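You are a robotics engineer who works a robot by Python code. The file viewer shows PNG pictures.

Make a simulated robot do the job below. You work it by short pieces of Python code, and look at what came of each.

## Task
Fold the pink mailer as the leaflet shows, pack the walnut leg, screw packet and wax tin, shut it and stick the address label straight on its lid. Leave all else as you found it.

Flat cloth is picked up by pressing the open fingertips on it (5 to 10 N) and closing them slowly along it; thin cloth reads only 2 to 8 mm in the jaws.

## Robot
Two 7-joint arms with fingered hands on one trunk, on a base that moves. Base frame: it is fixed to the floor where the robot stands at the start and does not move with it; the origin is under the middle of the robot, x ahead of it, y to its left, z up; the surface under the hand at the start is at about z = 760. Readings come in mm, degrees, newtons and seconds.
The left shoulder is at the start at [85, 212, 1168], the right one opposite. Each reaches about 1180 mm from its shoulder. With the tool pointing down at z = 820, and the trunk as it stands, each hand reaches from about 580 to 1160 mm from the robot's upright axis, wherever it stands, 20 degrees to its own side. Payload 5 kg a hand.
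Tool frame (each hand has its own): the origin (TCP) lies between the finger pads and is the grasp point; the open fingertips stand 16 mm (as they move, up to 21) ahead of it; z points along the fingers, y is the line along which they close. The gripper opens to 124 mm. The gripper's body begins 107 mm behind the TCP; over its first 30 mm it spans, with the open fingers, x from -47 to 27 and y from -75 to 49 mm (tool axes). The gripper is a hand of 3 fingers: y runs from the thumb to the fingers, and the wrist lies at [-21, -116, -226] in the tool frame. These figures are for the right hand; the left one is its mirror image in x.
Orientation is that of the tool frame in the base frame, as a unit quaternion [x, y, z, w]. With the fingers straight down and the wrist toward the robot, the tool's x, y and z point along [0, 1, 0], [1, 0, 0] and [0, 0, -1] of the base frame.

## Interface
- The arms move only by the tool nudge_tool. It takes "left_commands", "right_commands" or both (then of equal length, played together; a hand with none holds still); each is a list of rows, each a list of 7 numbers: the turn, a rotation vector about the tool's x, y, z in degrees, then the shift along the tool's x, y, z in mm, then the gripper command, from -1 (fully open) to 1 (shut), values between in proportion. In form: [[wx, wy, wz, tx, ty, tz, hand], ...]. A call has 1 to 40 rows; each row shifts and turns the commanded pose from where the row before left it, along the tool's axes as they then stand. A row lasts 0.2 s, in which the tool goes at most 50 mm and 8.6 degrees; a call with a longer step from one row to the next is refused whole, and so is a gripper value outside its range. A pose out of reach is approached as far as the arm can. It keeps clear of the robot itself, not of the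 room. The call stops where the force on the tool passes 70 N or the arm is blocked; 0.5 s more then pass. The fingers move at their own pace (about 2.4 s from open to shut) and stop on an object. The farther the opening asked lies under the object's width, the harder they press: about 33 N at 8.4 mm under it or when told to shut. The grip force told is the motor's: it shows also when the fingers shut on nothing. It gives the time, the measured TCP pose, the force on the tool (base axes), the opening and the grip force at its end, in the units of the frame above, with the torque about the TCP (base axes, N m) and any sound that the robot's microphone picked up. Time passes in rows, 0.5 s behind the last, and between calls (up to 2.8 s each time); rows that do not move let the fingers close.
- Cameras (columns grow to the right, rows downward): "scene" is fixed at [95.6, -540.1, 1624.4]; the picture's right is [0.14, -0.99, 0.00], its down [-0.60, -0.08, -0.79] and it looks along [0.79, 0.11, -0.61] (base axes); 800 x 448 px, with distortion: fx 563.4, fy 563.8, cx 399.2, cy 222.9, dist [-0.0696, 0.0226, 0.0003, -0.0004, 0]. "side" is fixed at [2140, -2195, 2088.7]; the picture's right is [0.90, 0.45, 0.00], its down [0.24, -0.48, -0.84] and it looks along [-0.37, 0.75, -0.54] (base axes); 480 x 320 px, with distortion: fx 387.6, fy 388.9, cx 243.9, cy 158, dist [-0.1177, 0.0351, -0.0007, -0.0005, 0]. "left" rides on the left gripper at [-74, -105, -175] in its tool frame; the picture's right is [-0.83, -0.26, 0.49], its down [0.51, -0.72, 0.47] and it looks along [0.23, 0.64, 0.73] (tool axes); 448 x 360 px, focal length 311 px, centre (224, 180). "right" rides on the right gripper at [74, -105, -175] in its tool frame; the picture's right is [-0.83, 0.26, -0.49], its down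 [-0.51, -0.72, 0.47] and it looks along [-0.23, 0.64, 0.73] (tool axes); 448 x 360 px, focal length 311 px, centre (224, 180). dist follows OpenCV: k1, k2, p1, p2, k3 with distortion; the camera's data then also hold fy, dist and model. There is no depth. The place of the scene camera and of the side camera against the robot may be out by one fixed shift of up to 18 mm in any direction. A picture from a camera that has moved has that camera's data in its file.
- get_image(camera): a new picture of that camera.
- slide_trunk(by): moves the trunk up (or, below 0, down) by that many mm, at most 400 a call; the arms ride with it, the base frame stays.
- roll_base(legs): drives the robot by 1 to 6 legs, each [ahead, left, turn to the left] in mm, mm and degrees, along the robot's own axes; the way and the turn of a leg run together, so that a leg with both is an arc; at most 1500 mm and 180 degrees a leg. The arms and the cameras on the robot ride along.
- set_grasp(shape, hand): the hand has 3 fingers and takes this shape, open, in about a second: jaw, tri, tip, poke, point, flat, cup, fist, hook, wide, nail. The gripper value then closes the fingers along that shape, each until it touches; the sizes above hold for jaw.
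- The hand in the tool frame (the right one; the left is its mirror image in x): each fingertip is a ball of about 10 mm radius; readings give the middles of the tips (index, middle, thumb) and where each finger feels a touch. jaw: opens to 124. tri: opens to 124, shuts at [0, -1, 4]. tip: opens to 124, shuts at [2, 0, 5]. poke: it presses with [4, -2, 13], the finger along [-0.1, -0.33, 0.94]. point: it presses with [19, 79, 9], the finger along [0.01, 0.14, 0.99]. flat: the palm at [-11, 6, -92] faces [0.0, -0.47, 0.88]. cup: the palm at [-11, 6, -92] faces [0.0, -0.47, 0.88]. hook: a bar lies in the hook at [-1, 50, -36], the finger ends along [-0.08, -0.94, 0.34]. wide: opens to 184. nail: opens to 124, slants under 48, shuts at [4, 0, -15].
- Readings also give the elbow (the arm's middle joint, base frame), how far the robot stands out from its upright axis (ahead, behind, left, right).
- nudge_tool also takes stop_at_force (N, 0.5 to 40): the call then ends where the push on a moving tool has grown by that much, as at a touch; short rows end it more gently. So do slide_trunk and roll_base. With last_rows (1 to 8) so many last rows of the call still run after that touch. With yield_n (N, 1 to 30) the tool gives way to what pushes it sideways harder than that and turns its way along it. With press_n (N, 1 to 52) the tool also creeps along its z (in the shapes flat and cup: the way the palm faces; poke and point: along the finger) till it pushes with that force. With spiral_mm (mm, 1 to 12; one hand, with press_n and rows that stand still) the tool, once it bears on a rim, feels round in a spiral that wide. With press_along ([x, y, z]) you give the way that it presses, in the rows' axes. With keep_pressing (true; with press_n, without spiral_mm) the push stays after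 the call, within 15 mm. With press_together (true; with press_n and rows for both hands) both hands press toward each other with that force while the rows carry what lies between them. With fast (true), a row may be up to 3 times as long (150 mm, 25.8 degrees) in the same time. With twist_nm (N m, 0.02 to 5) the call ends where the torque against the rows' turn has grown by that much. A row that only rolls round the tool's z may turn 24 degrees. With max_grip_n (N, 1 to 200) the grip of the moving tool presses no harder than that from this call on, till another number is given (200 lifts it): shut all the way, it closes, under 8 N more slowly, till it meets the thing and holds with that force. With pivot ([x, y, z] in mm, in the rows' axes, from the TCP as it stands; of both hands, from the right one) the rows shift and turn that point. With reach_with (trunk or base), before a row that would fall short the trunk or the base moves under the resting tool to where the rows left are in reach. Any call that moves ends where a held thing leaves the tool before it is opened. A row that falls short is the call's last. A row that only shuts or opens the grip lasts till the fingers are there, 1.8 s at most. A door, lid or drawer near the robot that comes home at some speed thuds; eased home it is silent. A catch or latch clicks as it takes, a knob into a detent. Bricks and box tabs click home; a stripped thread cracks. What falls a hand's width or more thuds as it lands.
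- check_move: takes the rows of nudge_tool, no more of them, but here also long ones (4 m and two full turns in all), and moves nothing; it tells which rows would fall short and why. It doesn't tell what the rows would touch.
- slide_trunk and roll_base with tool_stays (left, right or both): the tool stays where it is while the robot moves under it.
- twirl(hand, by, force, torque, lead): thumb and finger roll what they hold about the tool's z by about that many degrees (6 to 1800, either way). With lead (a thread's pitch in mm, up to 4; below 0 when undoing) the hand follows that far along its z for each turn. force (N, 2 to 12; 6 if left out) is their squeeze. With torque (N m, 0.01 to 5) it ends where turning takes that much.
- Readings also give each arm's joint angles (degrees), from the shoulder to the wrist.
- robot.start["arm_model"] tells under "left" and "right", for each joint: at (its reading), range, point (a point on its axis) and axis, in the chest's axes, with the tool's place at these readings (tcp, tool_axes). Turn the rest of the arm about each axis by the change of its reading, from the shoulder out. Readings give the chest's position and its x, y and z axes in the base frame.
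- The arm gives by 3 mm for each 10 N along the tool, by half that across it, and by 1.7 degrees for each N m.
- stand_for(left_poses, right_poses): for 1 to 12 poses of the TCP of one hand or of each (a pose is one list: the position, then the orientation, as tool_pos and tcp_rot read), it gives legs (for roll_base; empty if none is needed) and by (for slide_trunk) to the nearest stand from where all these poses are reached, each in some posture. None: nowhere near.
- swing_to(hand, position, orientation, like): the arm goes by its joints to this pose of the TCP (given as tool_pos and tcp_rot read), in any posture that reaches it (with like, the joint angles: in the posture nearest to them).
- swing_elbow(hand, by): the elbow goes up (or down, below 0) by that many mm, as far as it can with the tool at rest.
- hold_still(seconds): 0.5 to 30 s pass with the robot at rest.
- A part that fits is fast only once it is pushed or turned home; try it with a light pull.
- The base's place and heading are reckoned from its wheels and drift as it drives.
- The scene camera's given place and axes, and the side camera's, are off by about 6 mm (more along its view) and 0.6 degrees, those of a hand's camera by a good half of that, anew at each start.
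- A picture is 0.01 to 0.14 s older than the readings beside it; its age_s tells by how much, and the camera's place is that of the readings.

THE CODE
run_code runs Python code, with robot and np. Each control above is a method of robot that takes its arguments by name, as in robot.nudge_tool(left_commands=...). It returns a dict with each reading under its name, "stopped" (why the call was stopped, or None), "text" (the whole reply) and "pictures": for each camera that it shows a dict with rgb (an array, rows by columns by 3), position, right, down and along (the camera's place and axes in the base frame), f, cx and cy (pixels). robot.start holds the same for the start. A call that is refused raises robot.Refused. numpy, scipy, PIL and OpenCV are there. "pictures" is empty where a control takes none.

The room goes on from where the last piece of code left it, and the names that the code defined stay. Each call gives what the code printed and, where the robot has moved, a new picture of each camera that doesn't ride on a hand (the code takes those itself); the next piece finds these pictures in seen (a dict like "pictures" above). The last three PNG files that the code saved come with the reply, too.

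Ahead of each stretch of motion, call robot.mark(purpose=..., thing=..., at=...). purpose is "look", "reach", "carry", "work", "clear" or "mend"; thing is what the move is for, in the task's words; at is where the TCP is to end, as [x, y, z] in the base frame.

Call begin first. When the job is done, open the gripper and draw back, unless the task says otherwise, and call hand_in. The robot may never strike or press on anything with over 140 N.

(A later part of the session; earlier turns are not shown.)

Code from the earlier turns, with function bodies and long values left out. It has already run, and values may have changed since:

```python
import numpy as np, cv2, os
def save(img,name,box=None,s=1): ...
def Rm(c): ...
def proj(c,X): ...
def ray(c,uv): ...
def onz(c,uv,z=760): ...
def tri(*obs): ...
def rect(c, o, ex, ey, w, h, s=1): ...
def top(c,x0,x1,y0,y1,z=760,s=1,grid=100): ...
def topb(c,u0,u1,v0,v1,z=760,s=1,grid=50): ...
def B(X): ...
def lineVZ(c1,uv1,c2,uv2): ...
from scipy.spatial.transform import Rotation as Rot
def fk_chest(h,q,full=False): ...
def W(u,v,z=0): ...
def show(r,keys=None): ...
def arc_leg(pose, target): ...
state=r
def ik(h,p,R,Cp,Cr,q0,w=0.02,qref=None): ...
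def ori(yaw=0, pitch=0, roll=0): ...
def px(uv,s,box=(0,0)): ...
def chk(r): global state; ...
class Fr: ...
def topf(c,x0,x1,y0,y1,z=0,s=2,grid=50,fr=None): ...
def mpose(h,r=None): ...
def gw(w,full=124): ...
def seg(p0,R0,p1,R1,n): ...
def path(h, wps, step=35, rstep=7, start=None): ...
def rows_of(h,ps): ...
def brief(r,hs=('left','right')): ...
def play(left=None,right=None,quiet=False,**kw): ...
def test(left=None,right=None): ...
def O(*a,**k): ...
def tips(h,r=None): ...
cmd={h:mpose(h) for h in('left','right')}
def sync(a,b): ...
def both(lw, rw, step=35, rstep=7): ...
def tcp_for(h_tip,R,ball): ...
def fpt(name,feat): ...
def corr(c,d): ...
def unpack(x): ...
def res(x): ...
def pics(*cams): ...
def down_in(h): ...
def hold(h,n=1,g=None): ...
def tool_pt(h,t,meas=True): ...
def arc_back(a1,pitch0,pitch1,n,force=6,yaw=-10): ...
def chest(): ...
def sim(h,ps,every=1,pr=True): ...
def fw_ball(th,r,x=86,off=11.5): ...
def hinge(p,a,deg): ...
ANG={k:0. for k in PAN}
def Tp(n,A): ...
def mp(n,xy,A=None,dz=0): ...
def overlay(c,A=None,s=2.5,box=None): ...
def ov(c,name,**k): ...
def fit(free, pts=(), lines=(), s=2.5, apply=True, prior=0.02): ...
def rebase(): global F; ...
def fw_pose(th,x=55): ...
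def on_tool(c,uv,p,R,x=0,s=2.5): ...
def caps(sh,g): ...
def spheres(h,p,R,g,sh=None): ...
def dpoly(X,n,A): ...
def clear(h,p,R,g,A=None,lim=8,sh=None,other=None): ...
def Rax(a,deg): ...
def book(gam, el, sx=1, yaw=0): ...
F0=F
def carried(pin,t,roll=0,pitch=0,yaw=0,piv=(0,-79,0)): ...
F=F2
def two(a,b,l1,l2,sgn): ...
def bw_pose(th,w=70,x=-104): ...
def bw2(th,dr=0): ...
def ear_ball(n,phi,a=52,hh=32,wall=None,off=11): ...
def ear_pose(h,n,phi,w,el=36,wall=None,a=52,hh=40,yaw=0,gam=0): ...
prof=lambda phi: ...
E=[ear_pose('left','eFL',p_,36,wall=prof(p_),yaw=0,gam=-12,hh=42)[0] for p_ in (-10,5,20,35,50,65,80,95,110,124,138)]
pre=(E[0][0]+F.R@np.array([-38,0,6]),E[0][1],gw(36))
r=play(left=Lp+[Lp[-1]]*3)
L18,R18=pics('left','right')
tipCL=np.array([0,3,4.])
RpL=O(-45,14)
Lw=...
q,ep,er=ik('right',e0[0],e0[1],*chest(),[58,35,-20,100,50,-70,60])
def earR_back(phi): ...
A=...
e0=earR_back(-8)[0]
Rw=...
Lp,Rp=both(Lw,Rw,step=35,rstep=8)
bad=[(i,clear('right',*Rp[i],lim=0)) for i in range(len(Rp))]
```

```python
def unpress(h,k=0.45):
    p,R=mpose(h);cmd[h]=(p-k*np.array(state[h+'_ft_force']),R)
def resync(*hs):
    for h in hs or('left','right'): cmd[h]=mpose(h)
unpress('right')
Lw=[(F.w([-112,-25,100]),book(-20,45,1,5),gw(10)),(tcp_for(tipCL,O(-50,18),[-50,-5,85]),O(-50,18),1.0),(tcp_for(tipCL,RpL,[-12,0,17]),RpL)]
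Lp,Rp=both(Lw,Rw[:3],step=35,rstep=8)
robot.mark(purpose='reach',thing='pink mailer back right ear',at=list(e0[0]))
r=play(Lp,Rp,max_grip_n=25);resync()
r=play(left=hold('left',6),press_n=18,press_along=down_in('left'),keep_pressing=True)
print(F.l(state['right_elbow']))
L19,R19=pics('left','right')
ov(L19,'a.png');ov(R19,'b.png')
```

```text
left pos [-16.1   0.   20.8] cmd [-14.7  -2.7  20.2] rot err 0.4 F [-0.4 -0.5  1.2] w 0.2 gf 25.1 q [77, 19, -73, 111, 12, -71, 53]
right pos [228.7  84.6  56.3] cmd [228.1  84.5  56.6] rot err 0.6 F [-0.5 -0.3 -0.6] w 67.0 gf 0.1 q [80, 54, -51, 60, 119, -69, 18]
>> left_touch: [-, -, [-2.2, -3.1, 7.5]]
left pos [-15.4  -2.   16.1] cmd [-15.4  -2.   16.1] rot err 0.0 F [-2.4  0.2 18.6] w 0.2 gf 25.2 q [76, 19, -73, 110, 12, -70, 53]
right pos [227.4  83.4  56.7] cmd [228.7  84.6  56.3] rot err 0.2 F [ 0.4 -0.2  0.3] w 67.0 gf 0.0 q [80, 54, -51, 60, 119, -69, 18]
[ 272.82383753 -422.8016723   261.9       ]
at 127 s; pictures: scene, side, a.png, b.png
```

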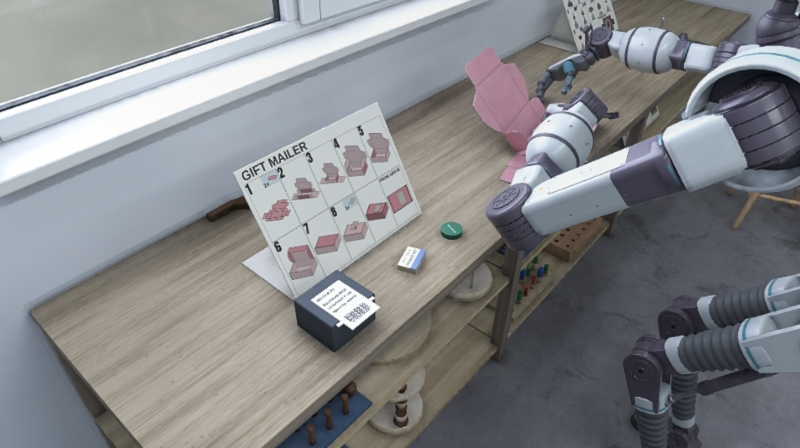

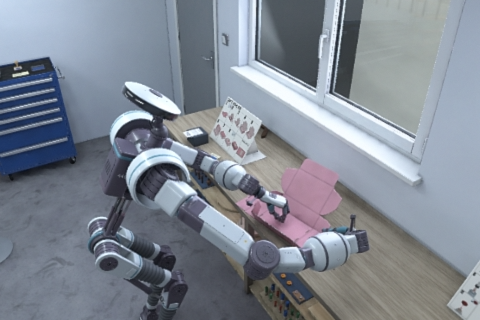

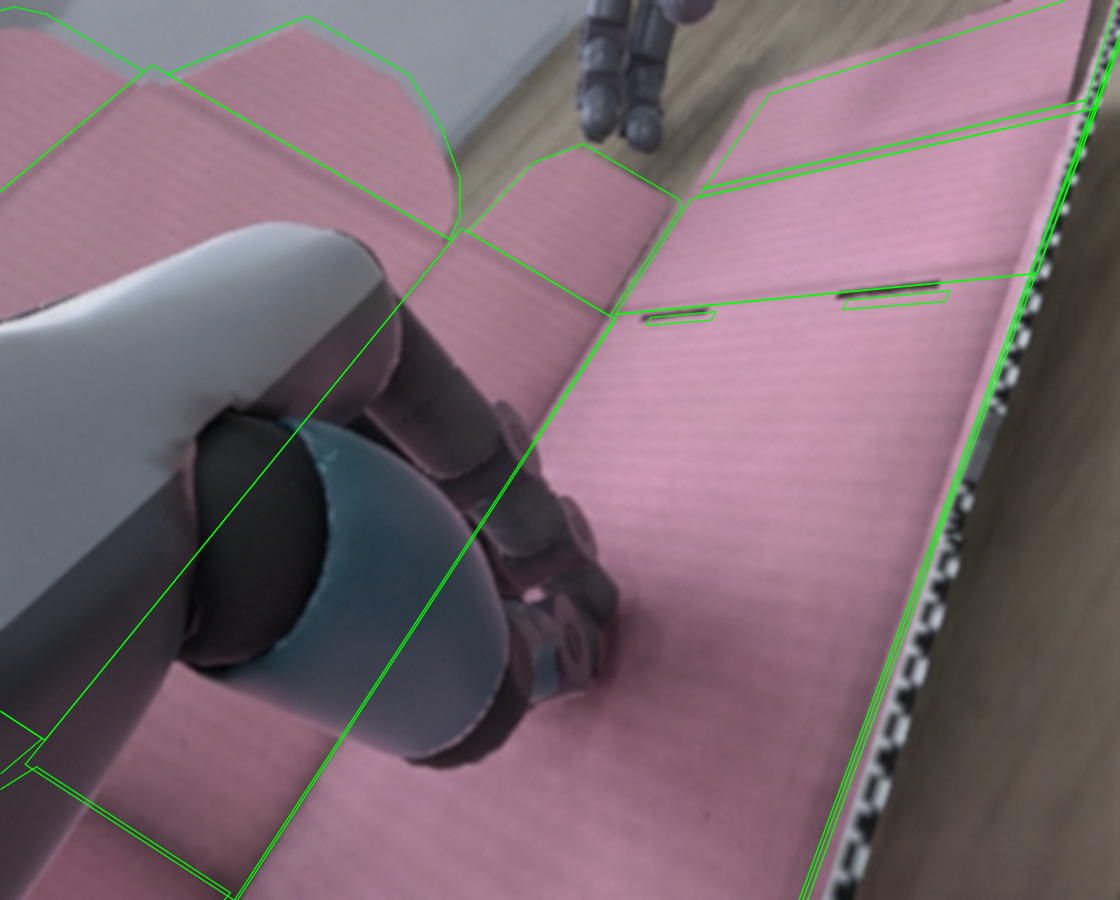

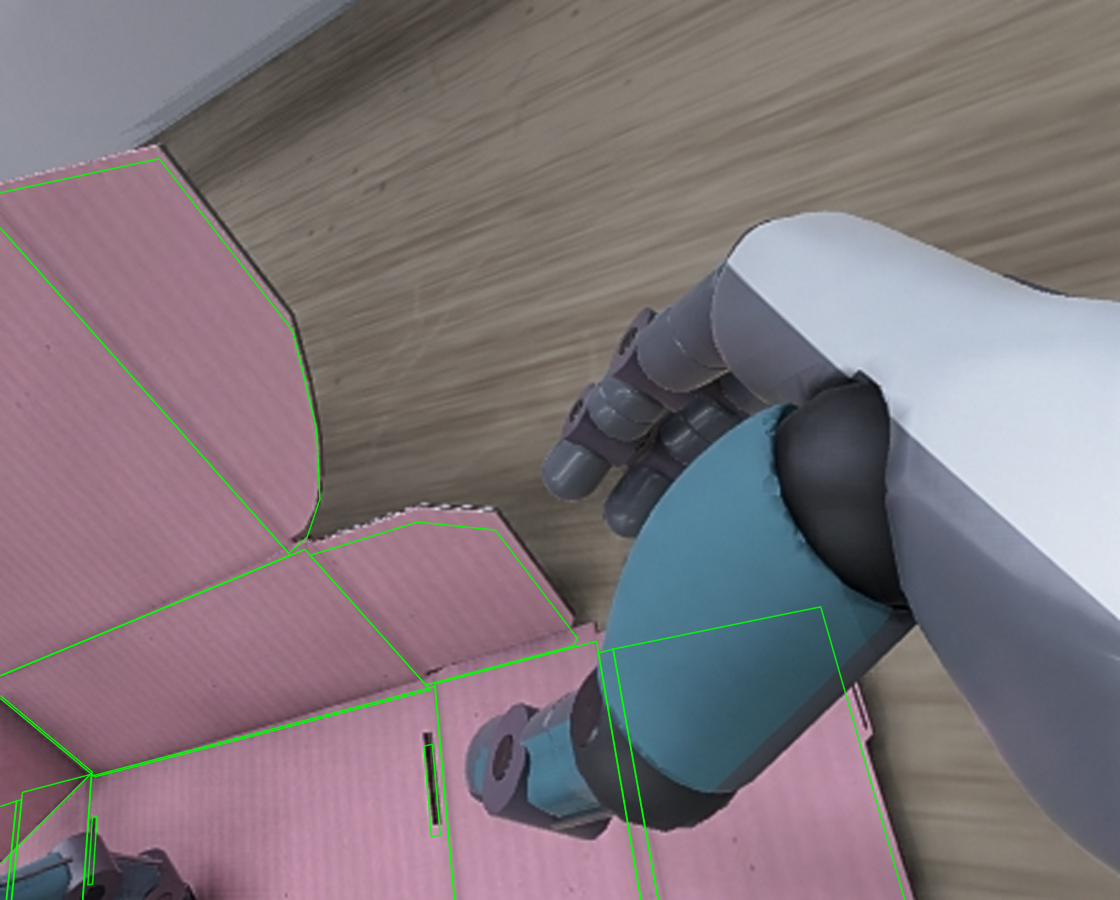

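```python
fit(['x','y','yaw','bw'],[(L19,'base',(119.7,58),(642,319)),(L19,'base',(119.7,26),(707,311)),(L19,'base',(119.7,-26),(838,296)),(L19,'base',(119.7,-58),(940,284)),(L19,'wR',(181,278),(300,27)),(R19,'base',(119.7,58),(428,733)),(R19,'base',(119.7,26),(436,824)),(R19,'wR',(181,278),(160,146)),(R19,'eBR',(197,136.4),(496,510))],prior=0.01)
rebase()
Rp=path('right',[earR_back(p_)[0] for p_ in (-13,5,20,35,50,65,80,95,110,124,140)],step=20)
robot.mark(purpose='work',thing='pink mailer back right ear',at=list(Rp[-1][0]))
r=play(right=Rp+[Rp[-1]]*2)
L20,=pics('left');ANG['eBR']=138;ov(L20,'a.png');ANG['eBR']=70
if not r.get('stopped'):
    prof=lambda phi:np.interp(phi,[0,30,60,90,137],[66,78,76,70,64])
    E=[ear_pose('right','eFR',p_,36,wall=prof(p_),yaw=-8,gam=-12,hh=42)[0] for p_ in (-10,5,20,35,50,65,80,95,110,124,138)]
    pre=(E[0][0]+F.R@np.array([42,0,6]),E[0][1],gw(36))
    Rp=path('right',[earR_back(p_)[0] for p_ in (110,75)]+[(F.w([215,-5,52]),book(-5,36,-1,-3),gw(36)),pre]+E,step=22)
    print([(i,c) for i,c in enumerate(clear('right',*ps,lim=0,other=('left',)+mpose('left')+(1.,)) for ps in Rp) if c])
    test(None,Rp)
```

```text
{'x': 3.2, 'y': 0.4, 'yaw': 1.7, 'bw': 49.3} res [ 0.3 -0.2  0.2  0.1 -0.   0.2 -0.4  0.4 -0.4  0.1  0.8  0.3  1.5 -0.2
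  0.1 -0.1 -0.9  0.4]
>> left_touch: [-, -, [-1.5, -2.8, 7.9]]
>> right_touch: [[12.5, 47.7, 16.6], -, -]
left pos [-18.6  -2.   16. ] cmd [-18.6  -1.8  16.1] rot err 0.0 F [-2.8 -0.6 17.3] w 0.2 gf 24.6 q [76, 19, -73, 110, 12, -70, 53]
right pos [103.5  24.5  54.7] cmd [102.7  25.6  53.2] rot err 0.5 F [-0.1  0.3  0. ] w 68.8 gf 0.1 q [63, 59, -42, 85, 124, -54, -10]
[(0, {'index/eBR': -9, 'middle/eBR': -12}), (1, {'index/eBR': -10, 'middle/eBR': -9}), (2, {'index/eBR': -12, 'middle/eBR': -5}), (3, {'index/eBR': -8}), (13, {'thumb/eFR': -12})]
check(23 rows): every row is in reach
right fingertips at the last pose, as now bent (base frame): [[1757.0, -830.0, 837.0], [1771.0, -833.0, 817.0], [1731.0, -915.0, 816.0]]
at 131 s; pictures: scene, side, a.png
```

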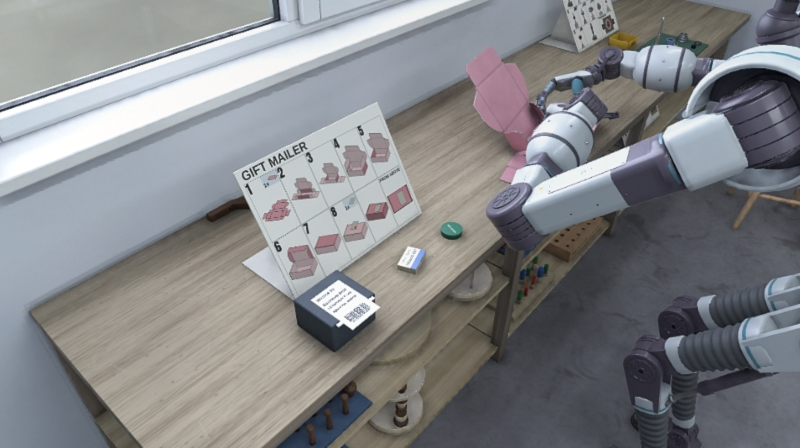

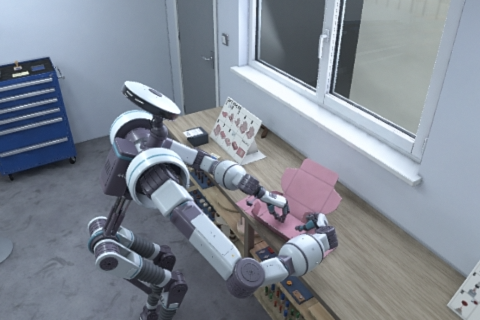

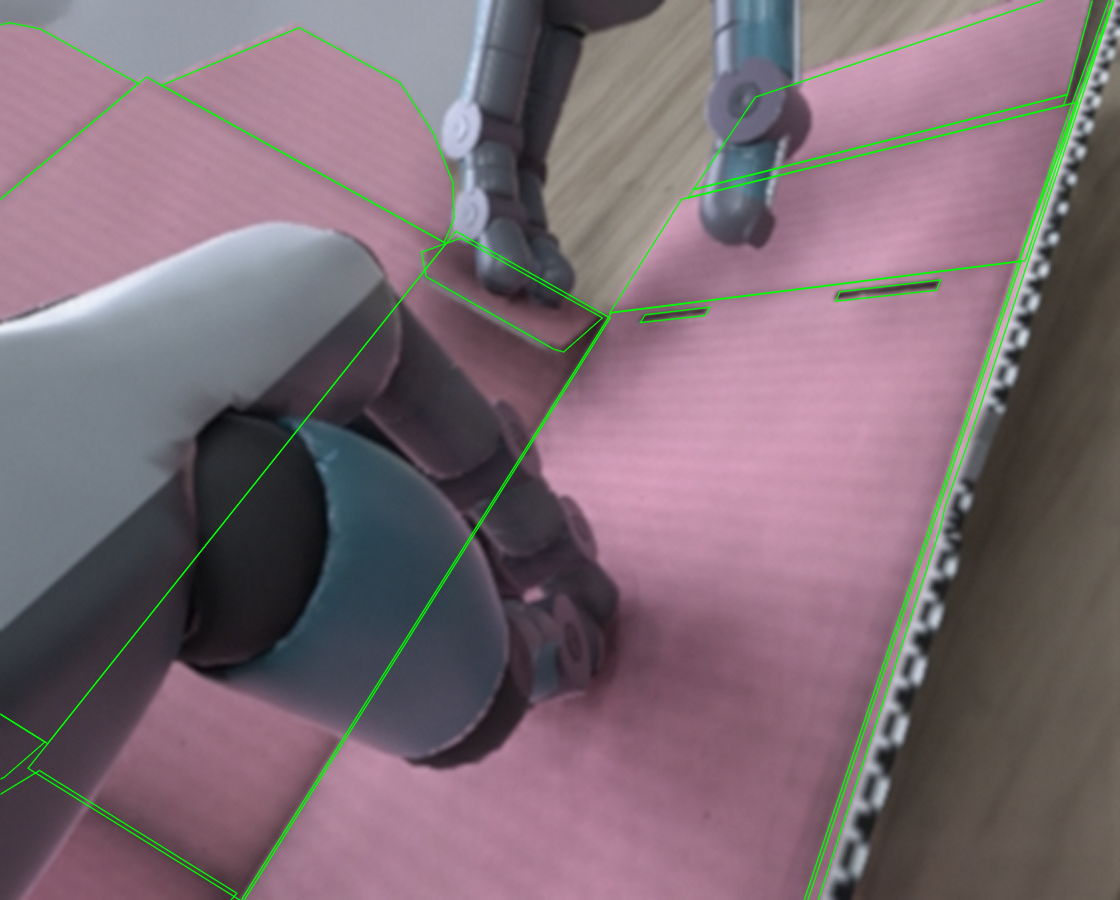

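```python
robot.mark(purpose='work',thing='pink mailer front right ear',at=list(Rp[-1][0]))
r=play(right=Rp+[Rp[-1]]*2)
L20,R20=pics('left','right');ANG['eFR']=138;ov(L20,'a.png');ov(R20,'b.png')
```

```text
STOPPED: stopped in row 25 (right hand): the held thing left the tool; the commanded pose is now the measured one
>> left_touch: [-, -, [-0.7, -3.4, 7.9]]
>> right_touch: [-, -, [5.3, -37.1, 17.4]]
>> stopped in row 25 (right hand): the held thing left the tool; the commanded pose is now the measured one
left pos [-18.7  -2.   15.8] cmd [-18.6  -1.8  16.1] rot err 0.1 F [-2.4 -1.9 17.1] w 0.2 gf 25.1 q [76, 19, -73, 110, 12, -70, 53]
right pos [ 97.3 -29.9  64.4] cmd [ 97.3 -29.9  64.4] rot err 0.0 F [0.7 0.1 0.7] w 37.0 gf 0.0 q [46, 66, -31, 97, 133, -41, -20]
at 136 s; pictures: scene, side, a.png, b.png
```

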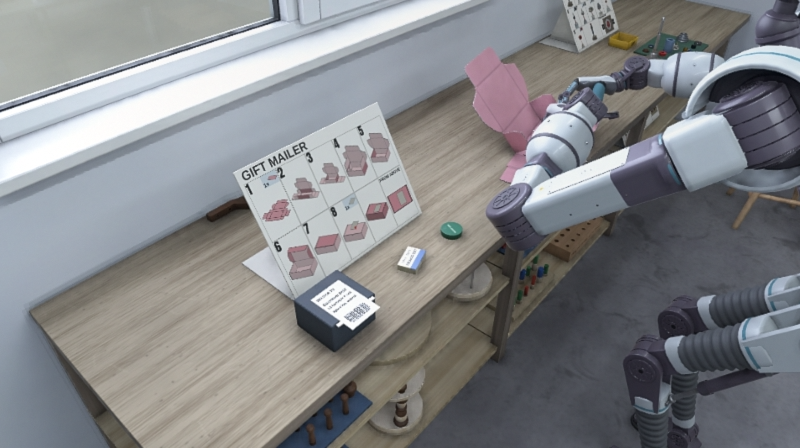

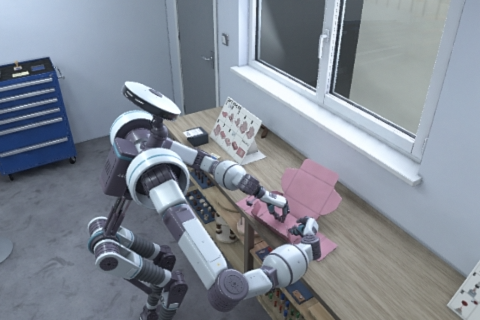

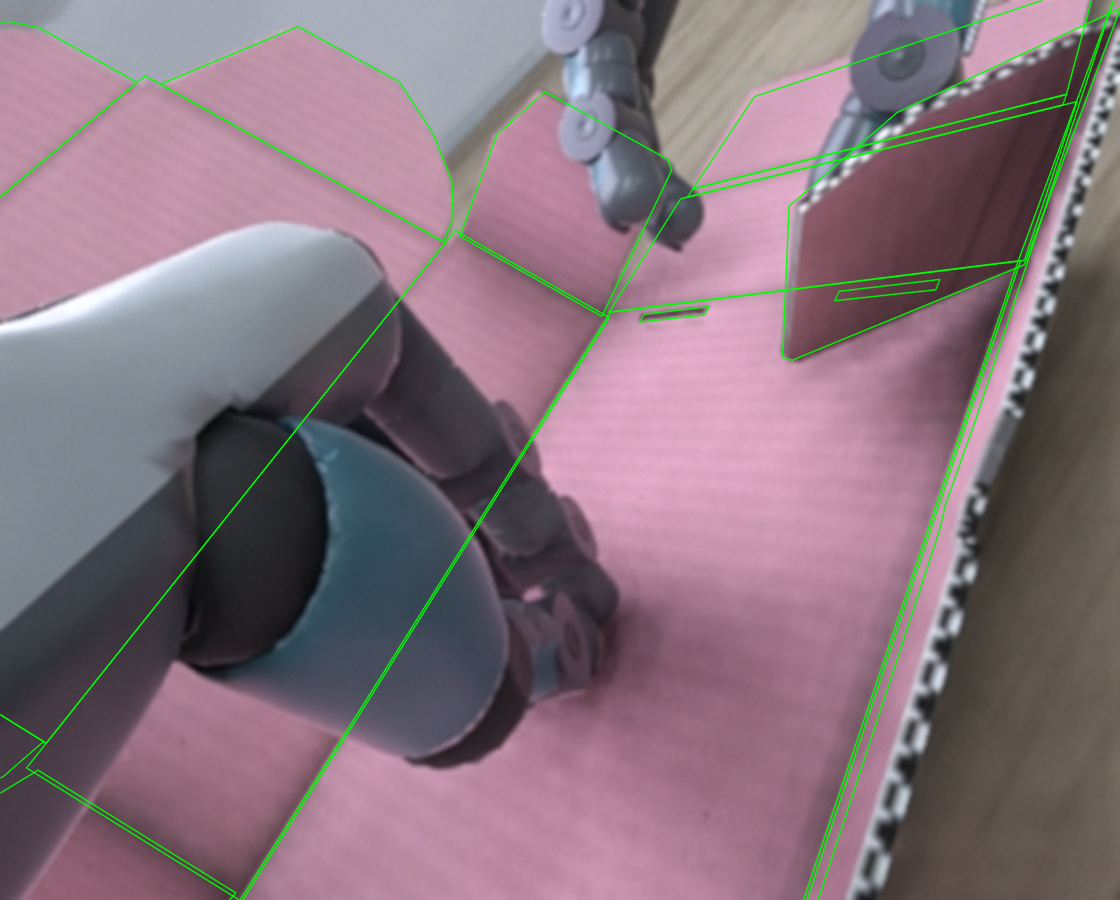

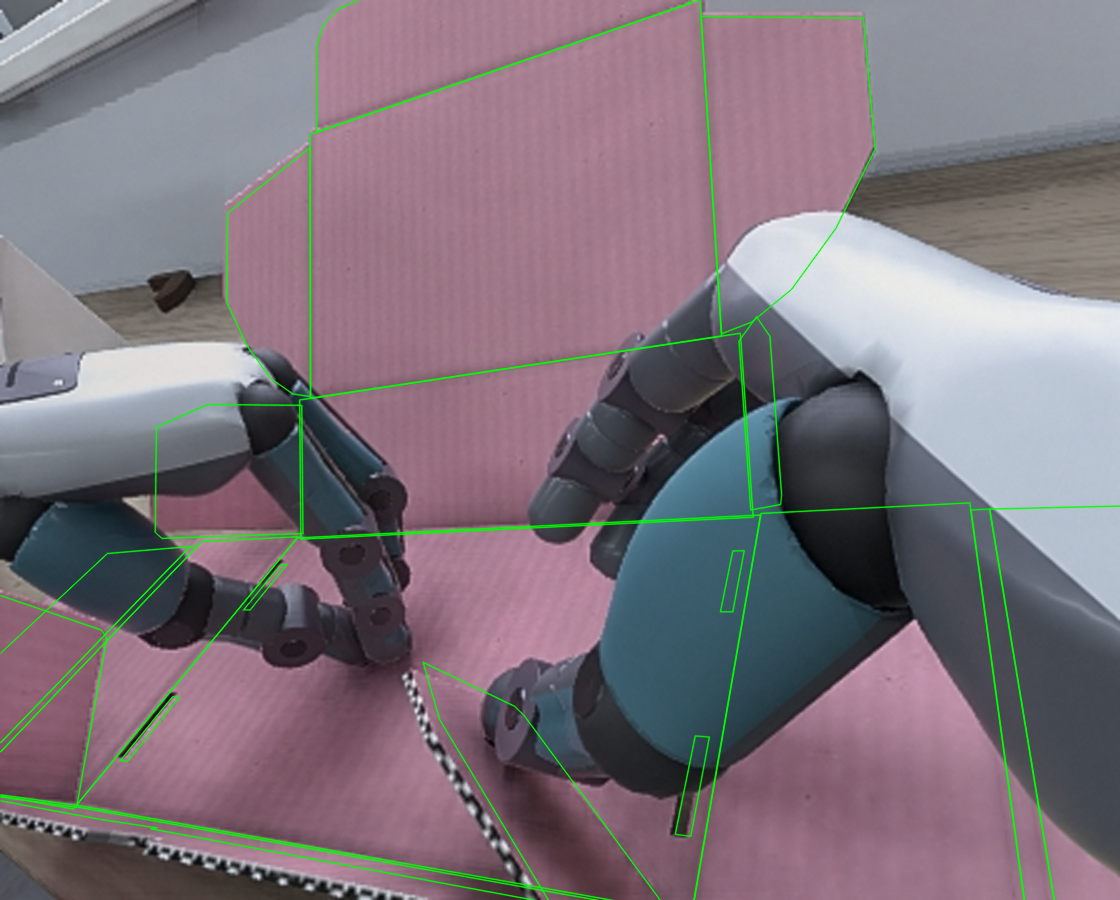

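```python
fit(['x','y','yaw','fw','bw'],[(L20,'base',(119.7,58),(642,319)),(L20,'base',(119.7,26),(707,311)),(L20,'wR',(181,278),(298,26)),(R20,'base',(-119.7,-26),(174,694)),(R20,'base',(-119.7,-58),(120,757)),(R20,'wR',(181,278),(864,14)),(R20,'fw',(-10,-154),(85,836)),(R20,'fw',(10,-154),(143,848))],[(L20,'fw',(-100,-154),(100,-154),(862,870)),(L20,'fw',(-100,-154),(100,-154),(1075,200))],prior=0.01)
rebase();ANG.update(eFR=70,eBR=70,eFL=70,eBL=68)
F3=Fr(F0.w([215,15,0]),F0.ang)
print('F3 in F',F.l(F3.o).round(1),F3.ang-F.ang)
unpress('left');resync('right')
a=np.radians(ANG['fw']+3);Rpin=O(0,90-ANG['fw']-3);ppin=F.w([-24,-79-46*np.cos(a)-0.5,-1+46*np.sin(a)])
thL=np.array([0,-55,3.])
Rl=F3.R@ori(-85,42)
Lw=[(F.w([-30,-5,70]),O(-48,16),gw(30)),(F.w([-150,10,150]),O(-70,25),gw(90)),(F3.w([-290,10,135]),F3.R@ori(-85,35)),(F3.w([-295,10,125]),Rl)]
Rw=[(F.w([118,-32,108]),book(-20,45,-1,-15),gw(36)),(F.w([60,-90,125]),O(10,22,-18)),(ppin+F.R@np.array([5,-22,42]),Rpin),(ppin,Rpin,gw(25))]
Lp,Rp=both(Lw,Rw,step=35,rstep=8)
test(Lp,Rp);_=sim('right',Rp,4);_=sim('left',Lp,4)
print([(i,c,d) for i,(c,d) in enumerate((clear('left',*a_,lim=1,other=('right',)+b_),clear('right',*b_,lim=1)) for a_,b_ in zip(Lp,Rp)) if c or d])
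```

```text
{'x': -1.1, 'y': 0.2, 'yaw': -0.4, 'fw': 61.9, 'bw': 49.4} res [-0.1 -0.1 -0.2  0.4  0.3 -0.8  0.5  0.2  1.1  0.5 -0.3  1.2  1.5 -0.8
 -1.3 -1.2 -0.8 -0.3]
F3 in F [10.  27.3  0. ] -13.873243933497434
check(14 rows): every row is in reach
left fingertips at the last pose, as now bent (base frame): [[1453.0, -626.0, 887.0], [1461.0, -603.0, 886.0], [1449.0, -613.0, 883.0]]
right fingertips at the last pose, as now bent (base frame): [[1617.0, -867.0, 810.0], [1638.0, -875.0, 810.0], [1605.0, -922.0, 785.0]]
0 [46, 69, -30, 100, 130, -38, -20] 0.0 elbow [282.0, -610.0, 271.0] wrist [289.0, -174.0, 194.0]
4 [46, 83, -36, 118, 107, -17, -5] 0.0 elbow [303.0, -651.0, 375.0] wrist [215.0, -233.0, 259.0]
8 [28, 84, -23, 135, 22, -25, 65] 0.0 elbow [300.0, -669.0, 377.0] wrist [100.0, -290.0, 264.0]
12 [26, 67, -28, 141, 2, -47, 61] 0.0 elbow [259.0, -669.0, 241.0] wrist [-0.0, -310.0, 217.0]
13 [27, 64, -30, 139, 0, -46, 59] 0.0 elbow [249.0, -664.0, 218.0] wrist [-3.0, -299.0, 196.0]
0 [77, 20, -72, 113, 13, -71, 52] 0.0 elbow [-595.0, -72.0, 136.0] wrist [-163.0, -103.0, 227.0]
4 [81, 35, -69, 124, 27, -56, 42] 0.0 elbow [-713.0, -56.0, 194.0] wrist [-279.0, -68.0, 286.0]
8 [90, 53, -75, 119, 75, -25, -4] 0.0 elbow [-838.0, -72.0, 293.0] wrist [-409.0, 40.0, 285.0]
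12 [72, 50, -49, 101, 127, -48, -69] 0.0 elbow [-839.0, -116.0, 213.0] wrist [-496.0, 164.0, 234.0]
13 [68, 50, -47, 99, 131, -48, -74] 0.0 elbow [-838.0, -126.0, 198.0] wrist [-505.0, 165.0, 215.0]
[]
at 136 s; pictures: scene, side
```

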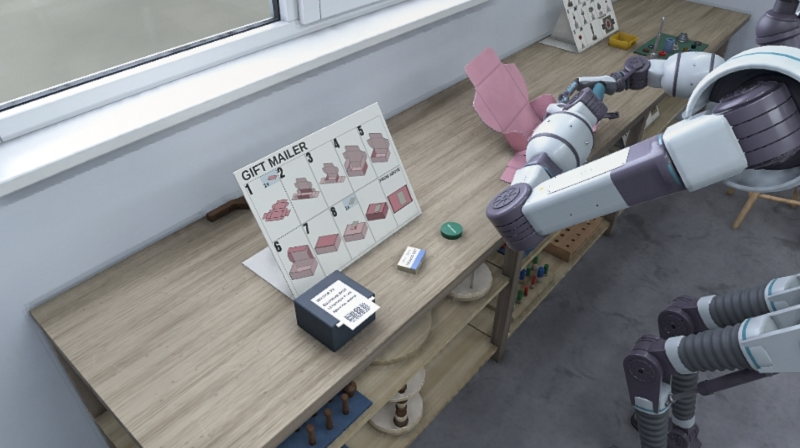

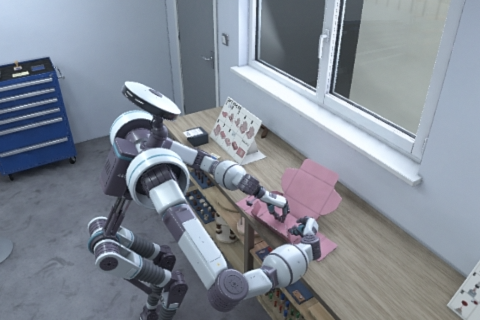

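```python
F3=Fr(F0.w([232,12,0]),F0.ang);Rl=F3.R@ori(-85,42)
Lw=[(F.w([-30,-5,70]),O(-48,16),gw(30)),(F.w([-150,10,150]),O(-70,25),gw(90)),(F3.w([-270,5,140]),F3.R@ori(-85,35)),(F3.w([-280,5,125]),Rl)]
Lp,Rp=both(Lw,Rw,step=35,rstep=8)
robot.mark(purpose='reach',thing='pink mailer front wall',at=list(ppin))
r=play(Lp,Rp);resync('left')
if not r.get('stopped'):
    r=play(right=hold('right',3,1.0),max_grip_n=33)
L21,R21=pics('left','right');ov(L21,'a.png',s=2);ov(R21,'b.png',s=2)
```

```text
left pos [-245.1   92.2  125. ] cmd [-244.8   92.3  125. ] rot err 0.1 F [-0.2  0.   0.7] w 91.3 gf 0.1 q [73, 50, -54, 102, 133, -43, -74]
right pos [-22.1 -99.5  40.6] cmd [-24.  -99.   40.7] rot err 0.2 F [-0.1  0.1  1.1] w 23.0 gf 0.1 q [34, 68, -37, 139, -3, -46, 66]
>> right_touch: [[9.3, 0.3, 4.9], [-14.4, -0.5, 4.1], [0.2, -2.8, 4.0]]
left pos [-245.2   92.3  124.9] cmd [-245.1   92.2  125. ] rot err 0.0 F [-0.5  0.   0.1] w 91.3 gf 0.1 q [73, 50, -54, 102, 133, -43, -74]
right pos [-21.9 -99.2  40.7] cmd [-24.  -99.   40.7] rot err 0.1 F [0.  1.6 0.5] w 0.0 gf 32.7 q [34, 68, -37, 139, -3, -46, 66]
at 143 s; pictures: scene, side, a.png, b.png
```

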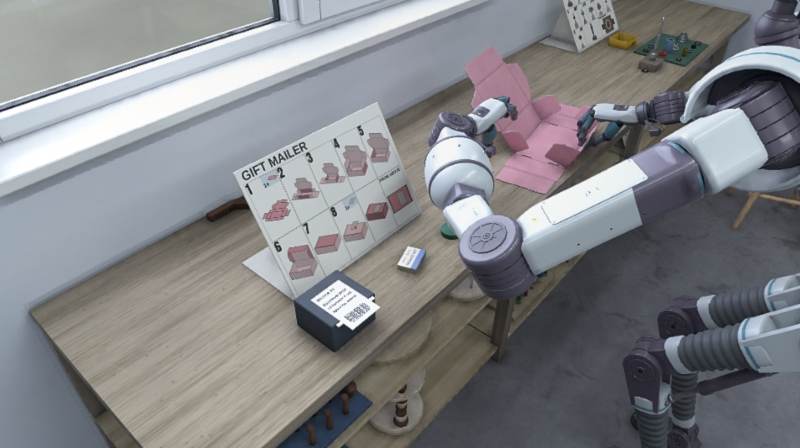

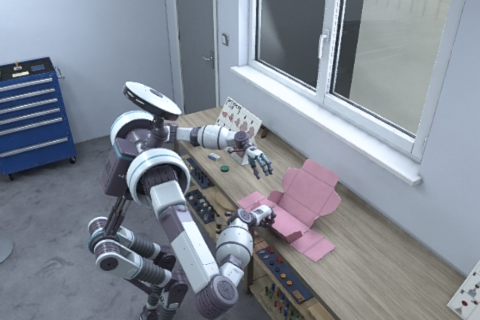

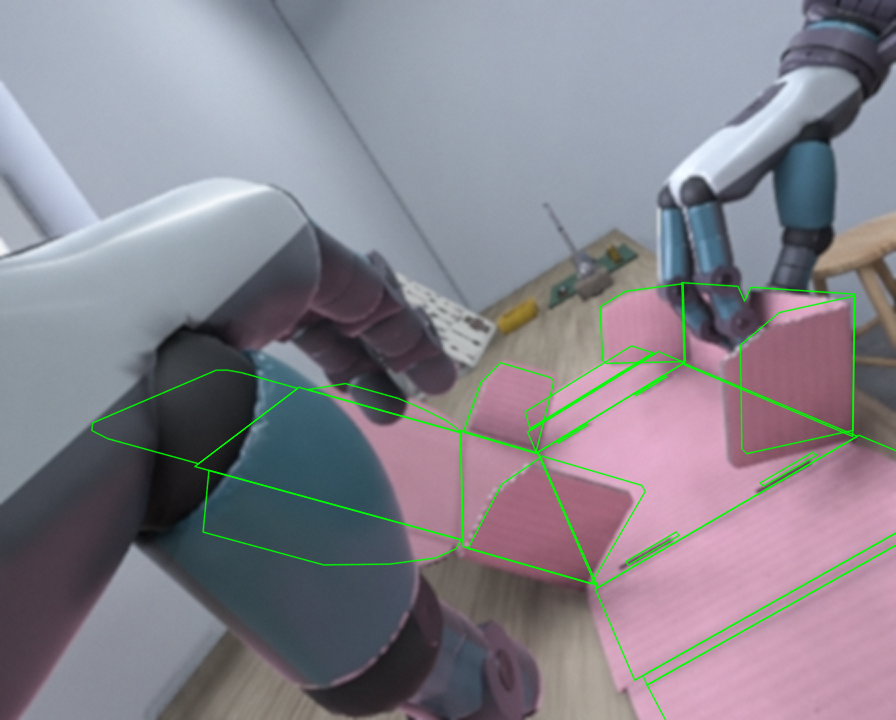

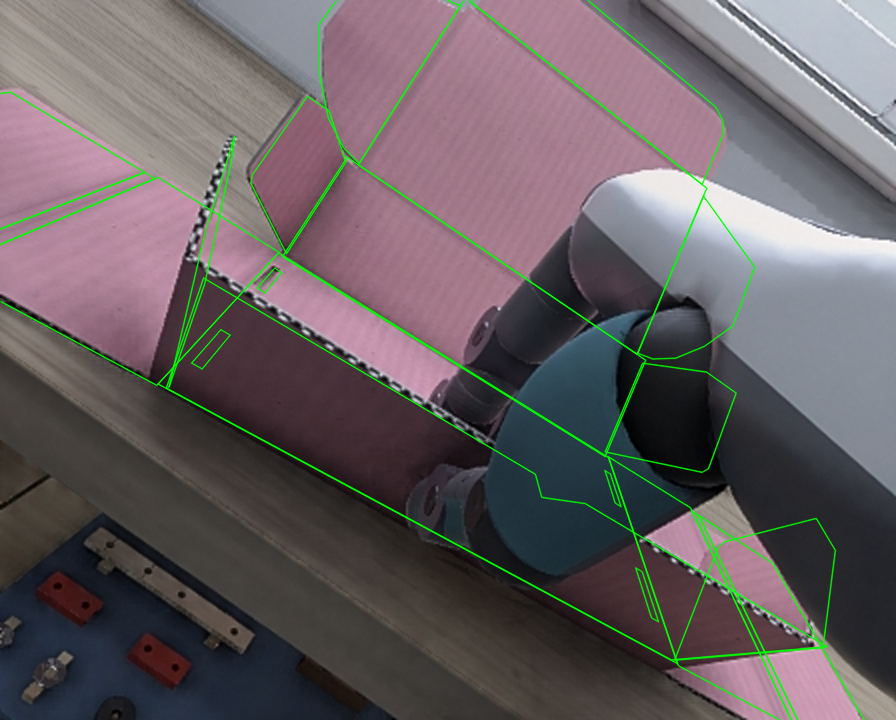

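```python
Fb=Fr(F.w([-5,0,0]),F.ang)
pin1=(Fb.l(cmd['right'][0]),Fb.R.T@cmd['right'][1])
F=F3
p1,R1=carried(pin1,(0,0,29),6,9)
pm=(cmd['right'][0]+p1)/2+np.array([0,0,3.]);Rm_=cmd['right'][1]@Rot.from_rotvec(0.5*Rot.from_matrix(cmd['right'][1].T@R1).as_rotvec()).as_matrix()
Rl=O(-85,42)
thL=np.array([0,-56,3.5])
Lp,Rp=both([(tcp_for(thL,Rl,[-325,0,75]),Rl,None,4),(tcp_for(thL,Rl,[-312,0,32]),Rl,None,4)],[(pm,Rm_),(p1,R1)],step=20,rstep=4)
test(Lp,Rp)
robot.mark(purpose='carry',thing='pink mailer',at=list(p1))
r=play(Lp,Rp)
print(r['left_fingertips'],tips('left'))
ANG.update(x=0,y=0,z=27,yaw=0,rx=0,ry=5.5,fw=58,eFL=75)
L21,R21=pics('left','right');ov(L21,'a.png');ov(R21,'b.png')
```

```text
check(8 rows): every row is in reach
left fingertips at the last pose, as now bent (base frame): [[1512.0, -674.0, 866.0], [1524.0, -652.0, 866.0], [1444.0, -625.0, 793.0]]
right fingertips at the last pose, as now bent (base frame): [[1628.0, -868.0, 830.0], [1647.0, -882.0, 828.0], [1627.0, -885.0, 821.0]]
>> right_touch: [[9.4, -1.7, 4.5], [-17.4, 0.6, 3.7], [0.2, -3.0, 3.3]]
left pos [-273.9    3.2   70.9] cmd [-272.9    3.4   72.1] rot err 0.1 F [-0.4 -0.6  0.4] w 91.3 gf 0.0 q [69, 48, -54, 98, 133, -43, -79]
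right pos [ -15.3 -104.5   67.9] cmd [ -15.  -105.1   67.8] rot err 0.2 F [ 0.5  0.2 -0.6] w 0.0 gf 33.2 q [27, 59, -31, 140, -18, -56, 77]
[[-9.0, 54.7, 5.4], [15.9, 55.2, 4.9], [-0.1, -55.9, 4.1]] [[-2.29051889e+02 -1.97810650e+00  1.03562360e+02]
 [-2.31142783e+02  2.28348295e+01  1.04237912e+02]
 [-3.12459052e+02 -2.85696269e-01  3.03937815e+01]]
at 145 s; pictures: scene, side, a.png, b.png
```

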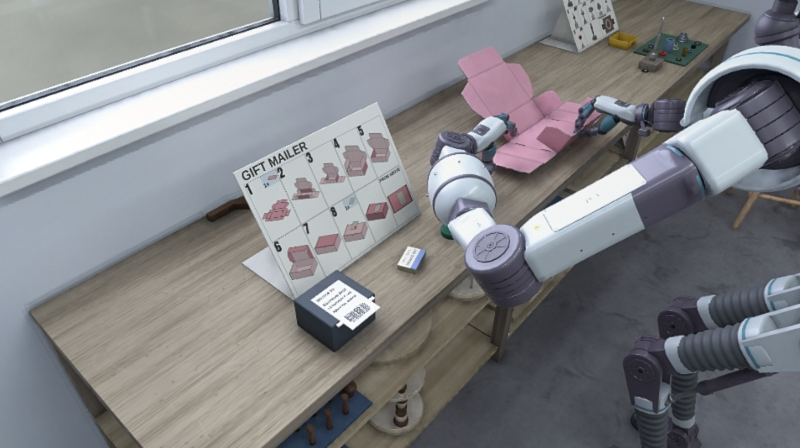

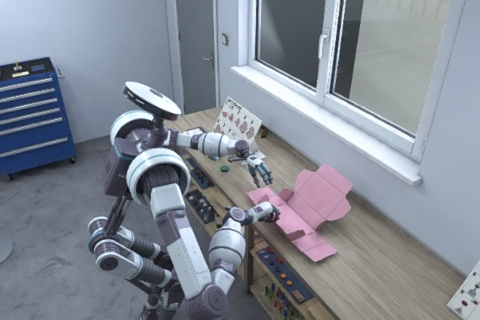

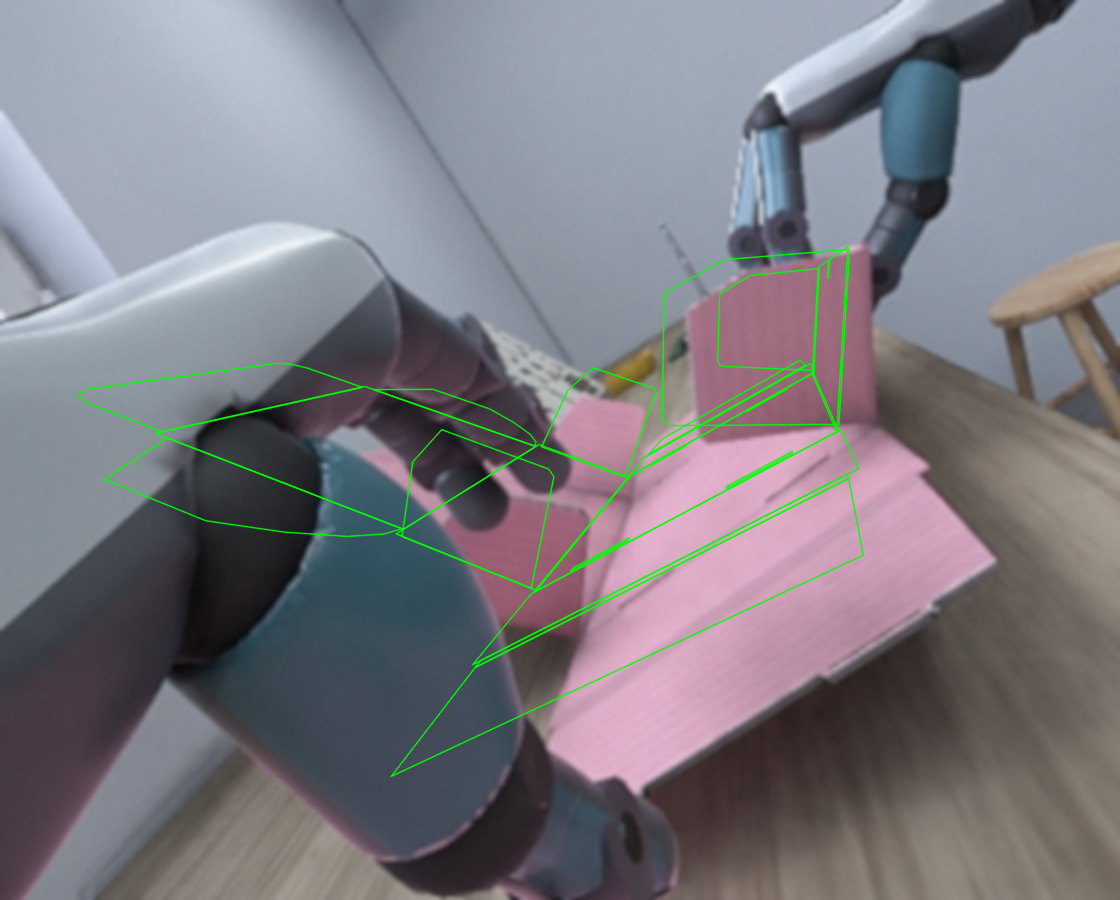

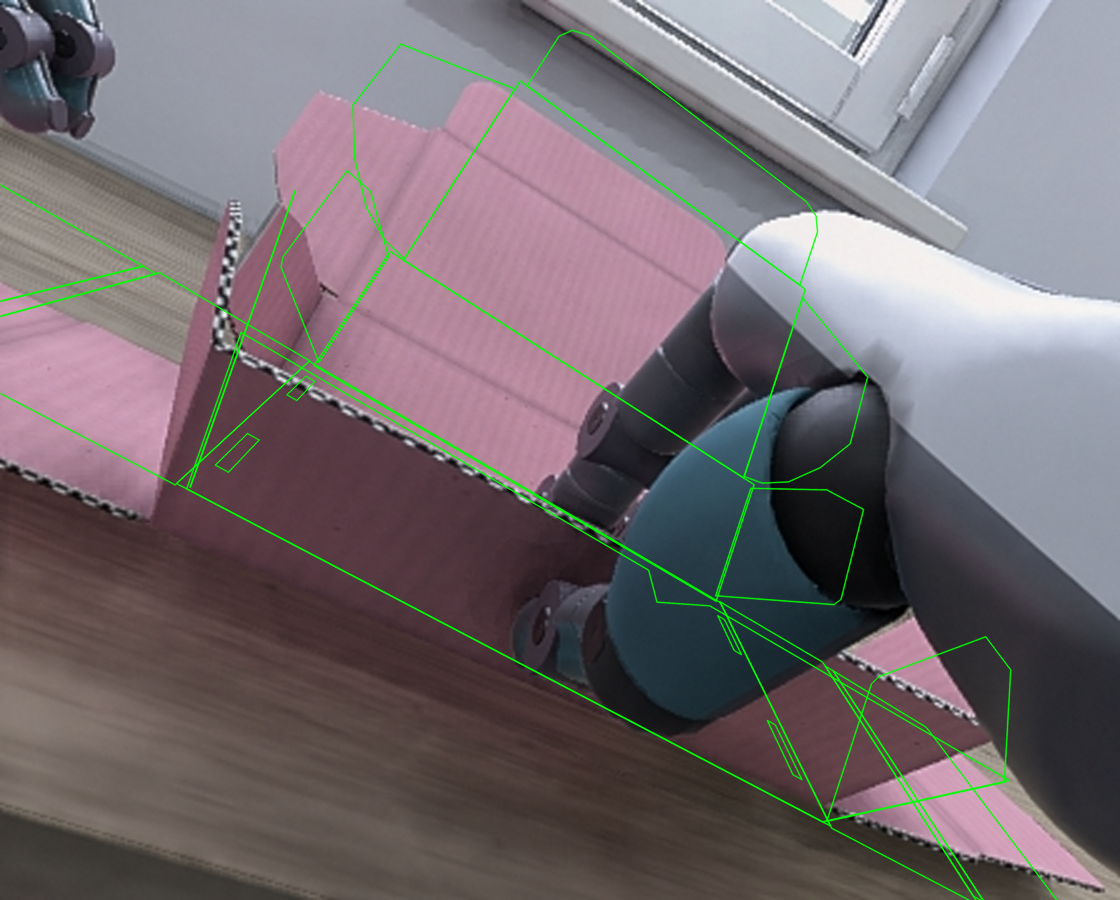

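```python
fit(['x','y','z','yaw','rx','ry','fw','bw','eFL'],[(L21,'iL',(-280.4,-73),(996,560)),(L21,'oL',(-202,-80),(929,467)),(L21,'base',(-124.5,-81),(877,423)),(L21,'base',(-119.7,-26),(767,500)),(L21,'base',(-119.7,-58),(828,457)),(L21,'base',(-119.7,58),(620,608)),(L21,'fw',(-123,-154),(864,244)),(L21,'eFL',(-197,-136.4),(689,313)),(L21,'iL',(-281,-26),(822,677)),
 (R21,'fw',(-123,-154),(222,345)),(R21,'fw',(-123,-80),(150,522)),(R21,'wL',(-181,278),(321,93)),(R21,'lid',(-115,310),(441,129)),(R21,'bw',(-116,156),(337,297)),(R21,'iR',(280.4,-73),(1103,888)),(R21,'base',(124.5,-81),(832,804)),(R21,'eFL',(-197,-136.4),(235,202))],prior=0.02)
ov(L21,'a.png');ov(R21,'b.png')
for n,xy in [('iL',(-280,73)),('iL',(-280,0)),('iL',(-280,-73)),('base',(-126,79)),('base',(126,79)),('base',(0,-79)),('iR',(280,73))]: print(n,xy,mp(n,xy).round())
```

```text
{'x': -6.4, 'y': -4.8, 'z': 17.0, 'yaw': 4.1, 'rx': -7.5, 'ry': 2.6, 'fw': 56.3, 'bw': 49.6, 'eFL': 71.5} res [ 0.8  1.4 -0.5 -0.1  0.4  0.5  0.2  0.1  0.5 -0.5 -0.4 -0.4  0.  -0.5
  0.3 -1.7 -0.8  0.3  0.4 -0.8  3.9 -0.5 -1.7  0.2 -1.7 -1.9  0.6  0.7
 -3.1  6.   0.9  0.  -0.1  0.6]
iL (-280, 73) [[-291.   48.   20.]]
iL (-280, 0) [[-285.  -25.   30.]]
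iL (-280, -73) [[-280.  -97.   39.]]
base (-126, 79) [[-138.   64.   12.]]
base (126, 79) [[113.  82.   1.]]
base (0, -79) [[ -0. -83.  27.]]
iR (280, 73) [[267.  87.  -5.]]
at 145 s; pictures: a.png, b.png
```

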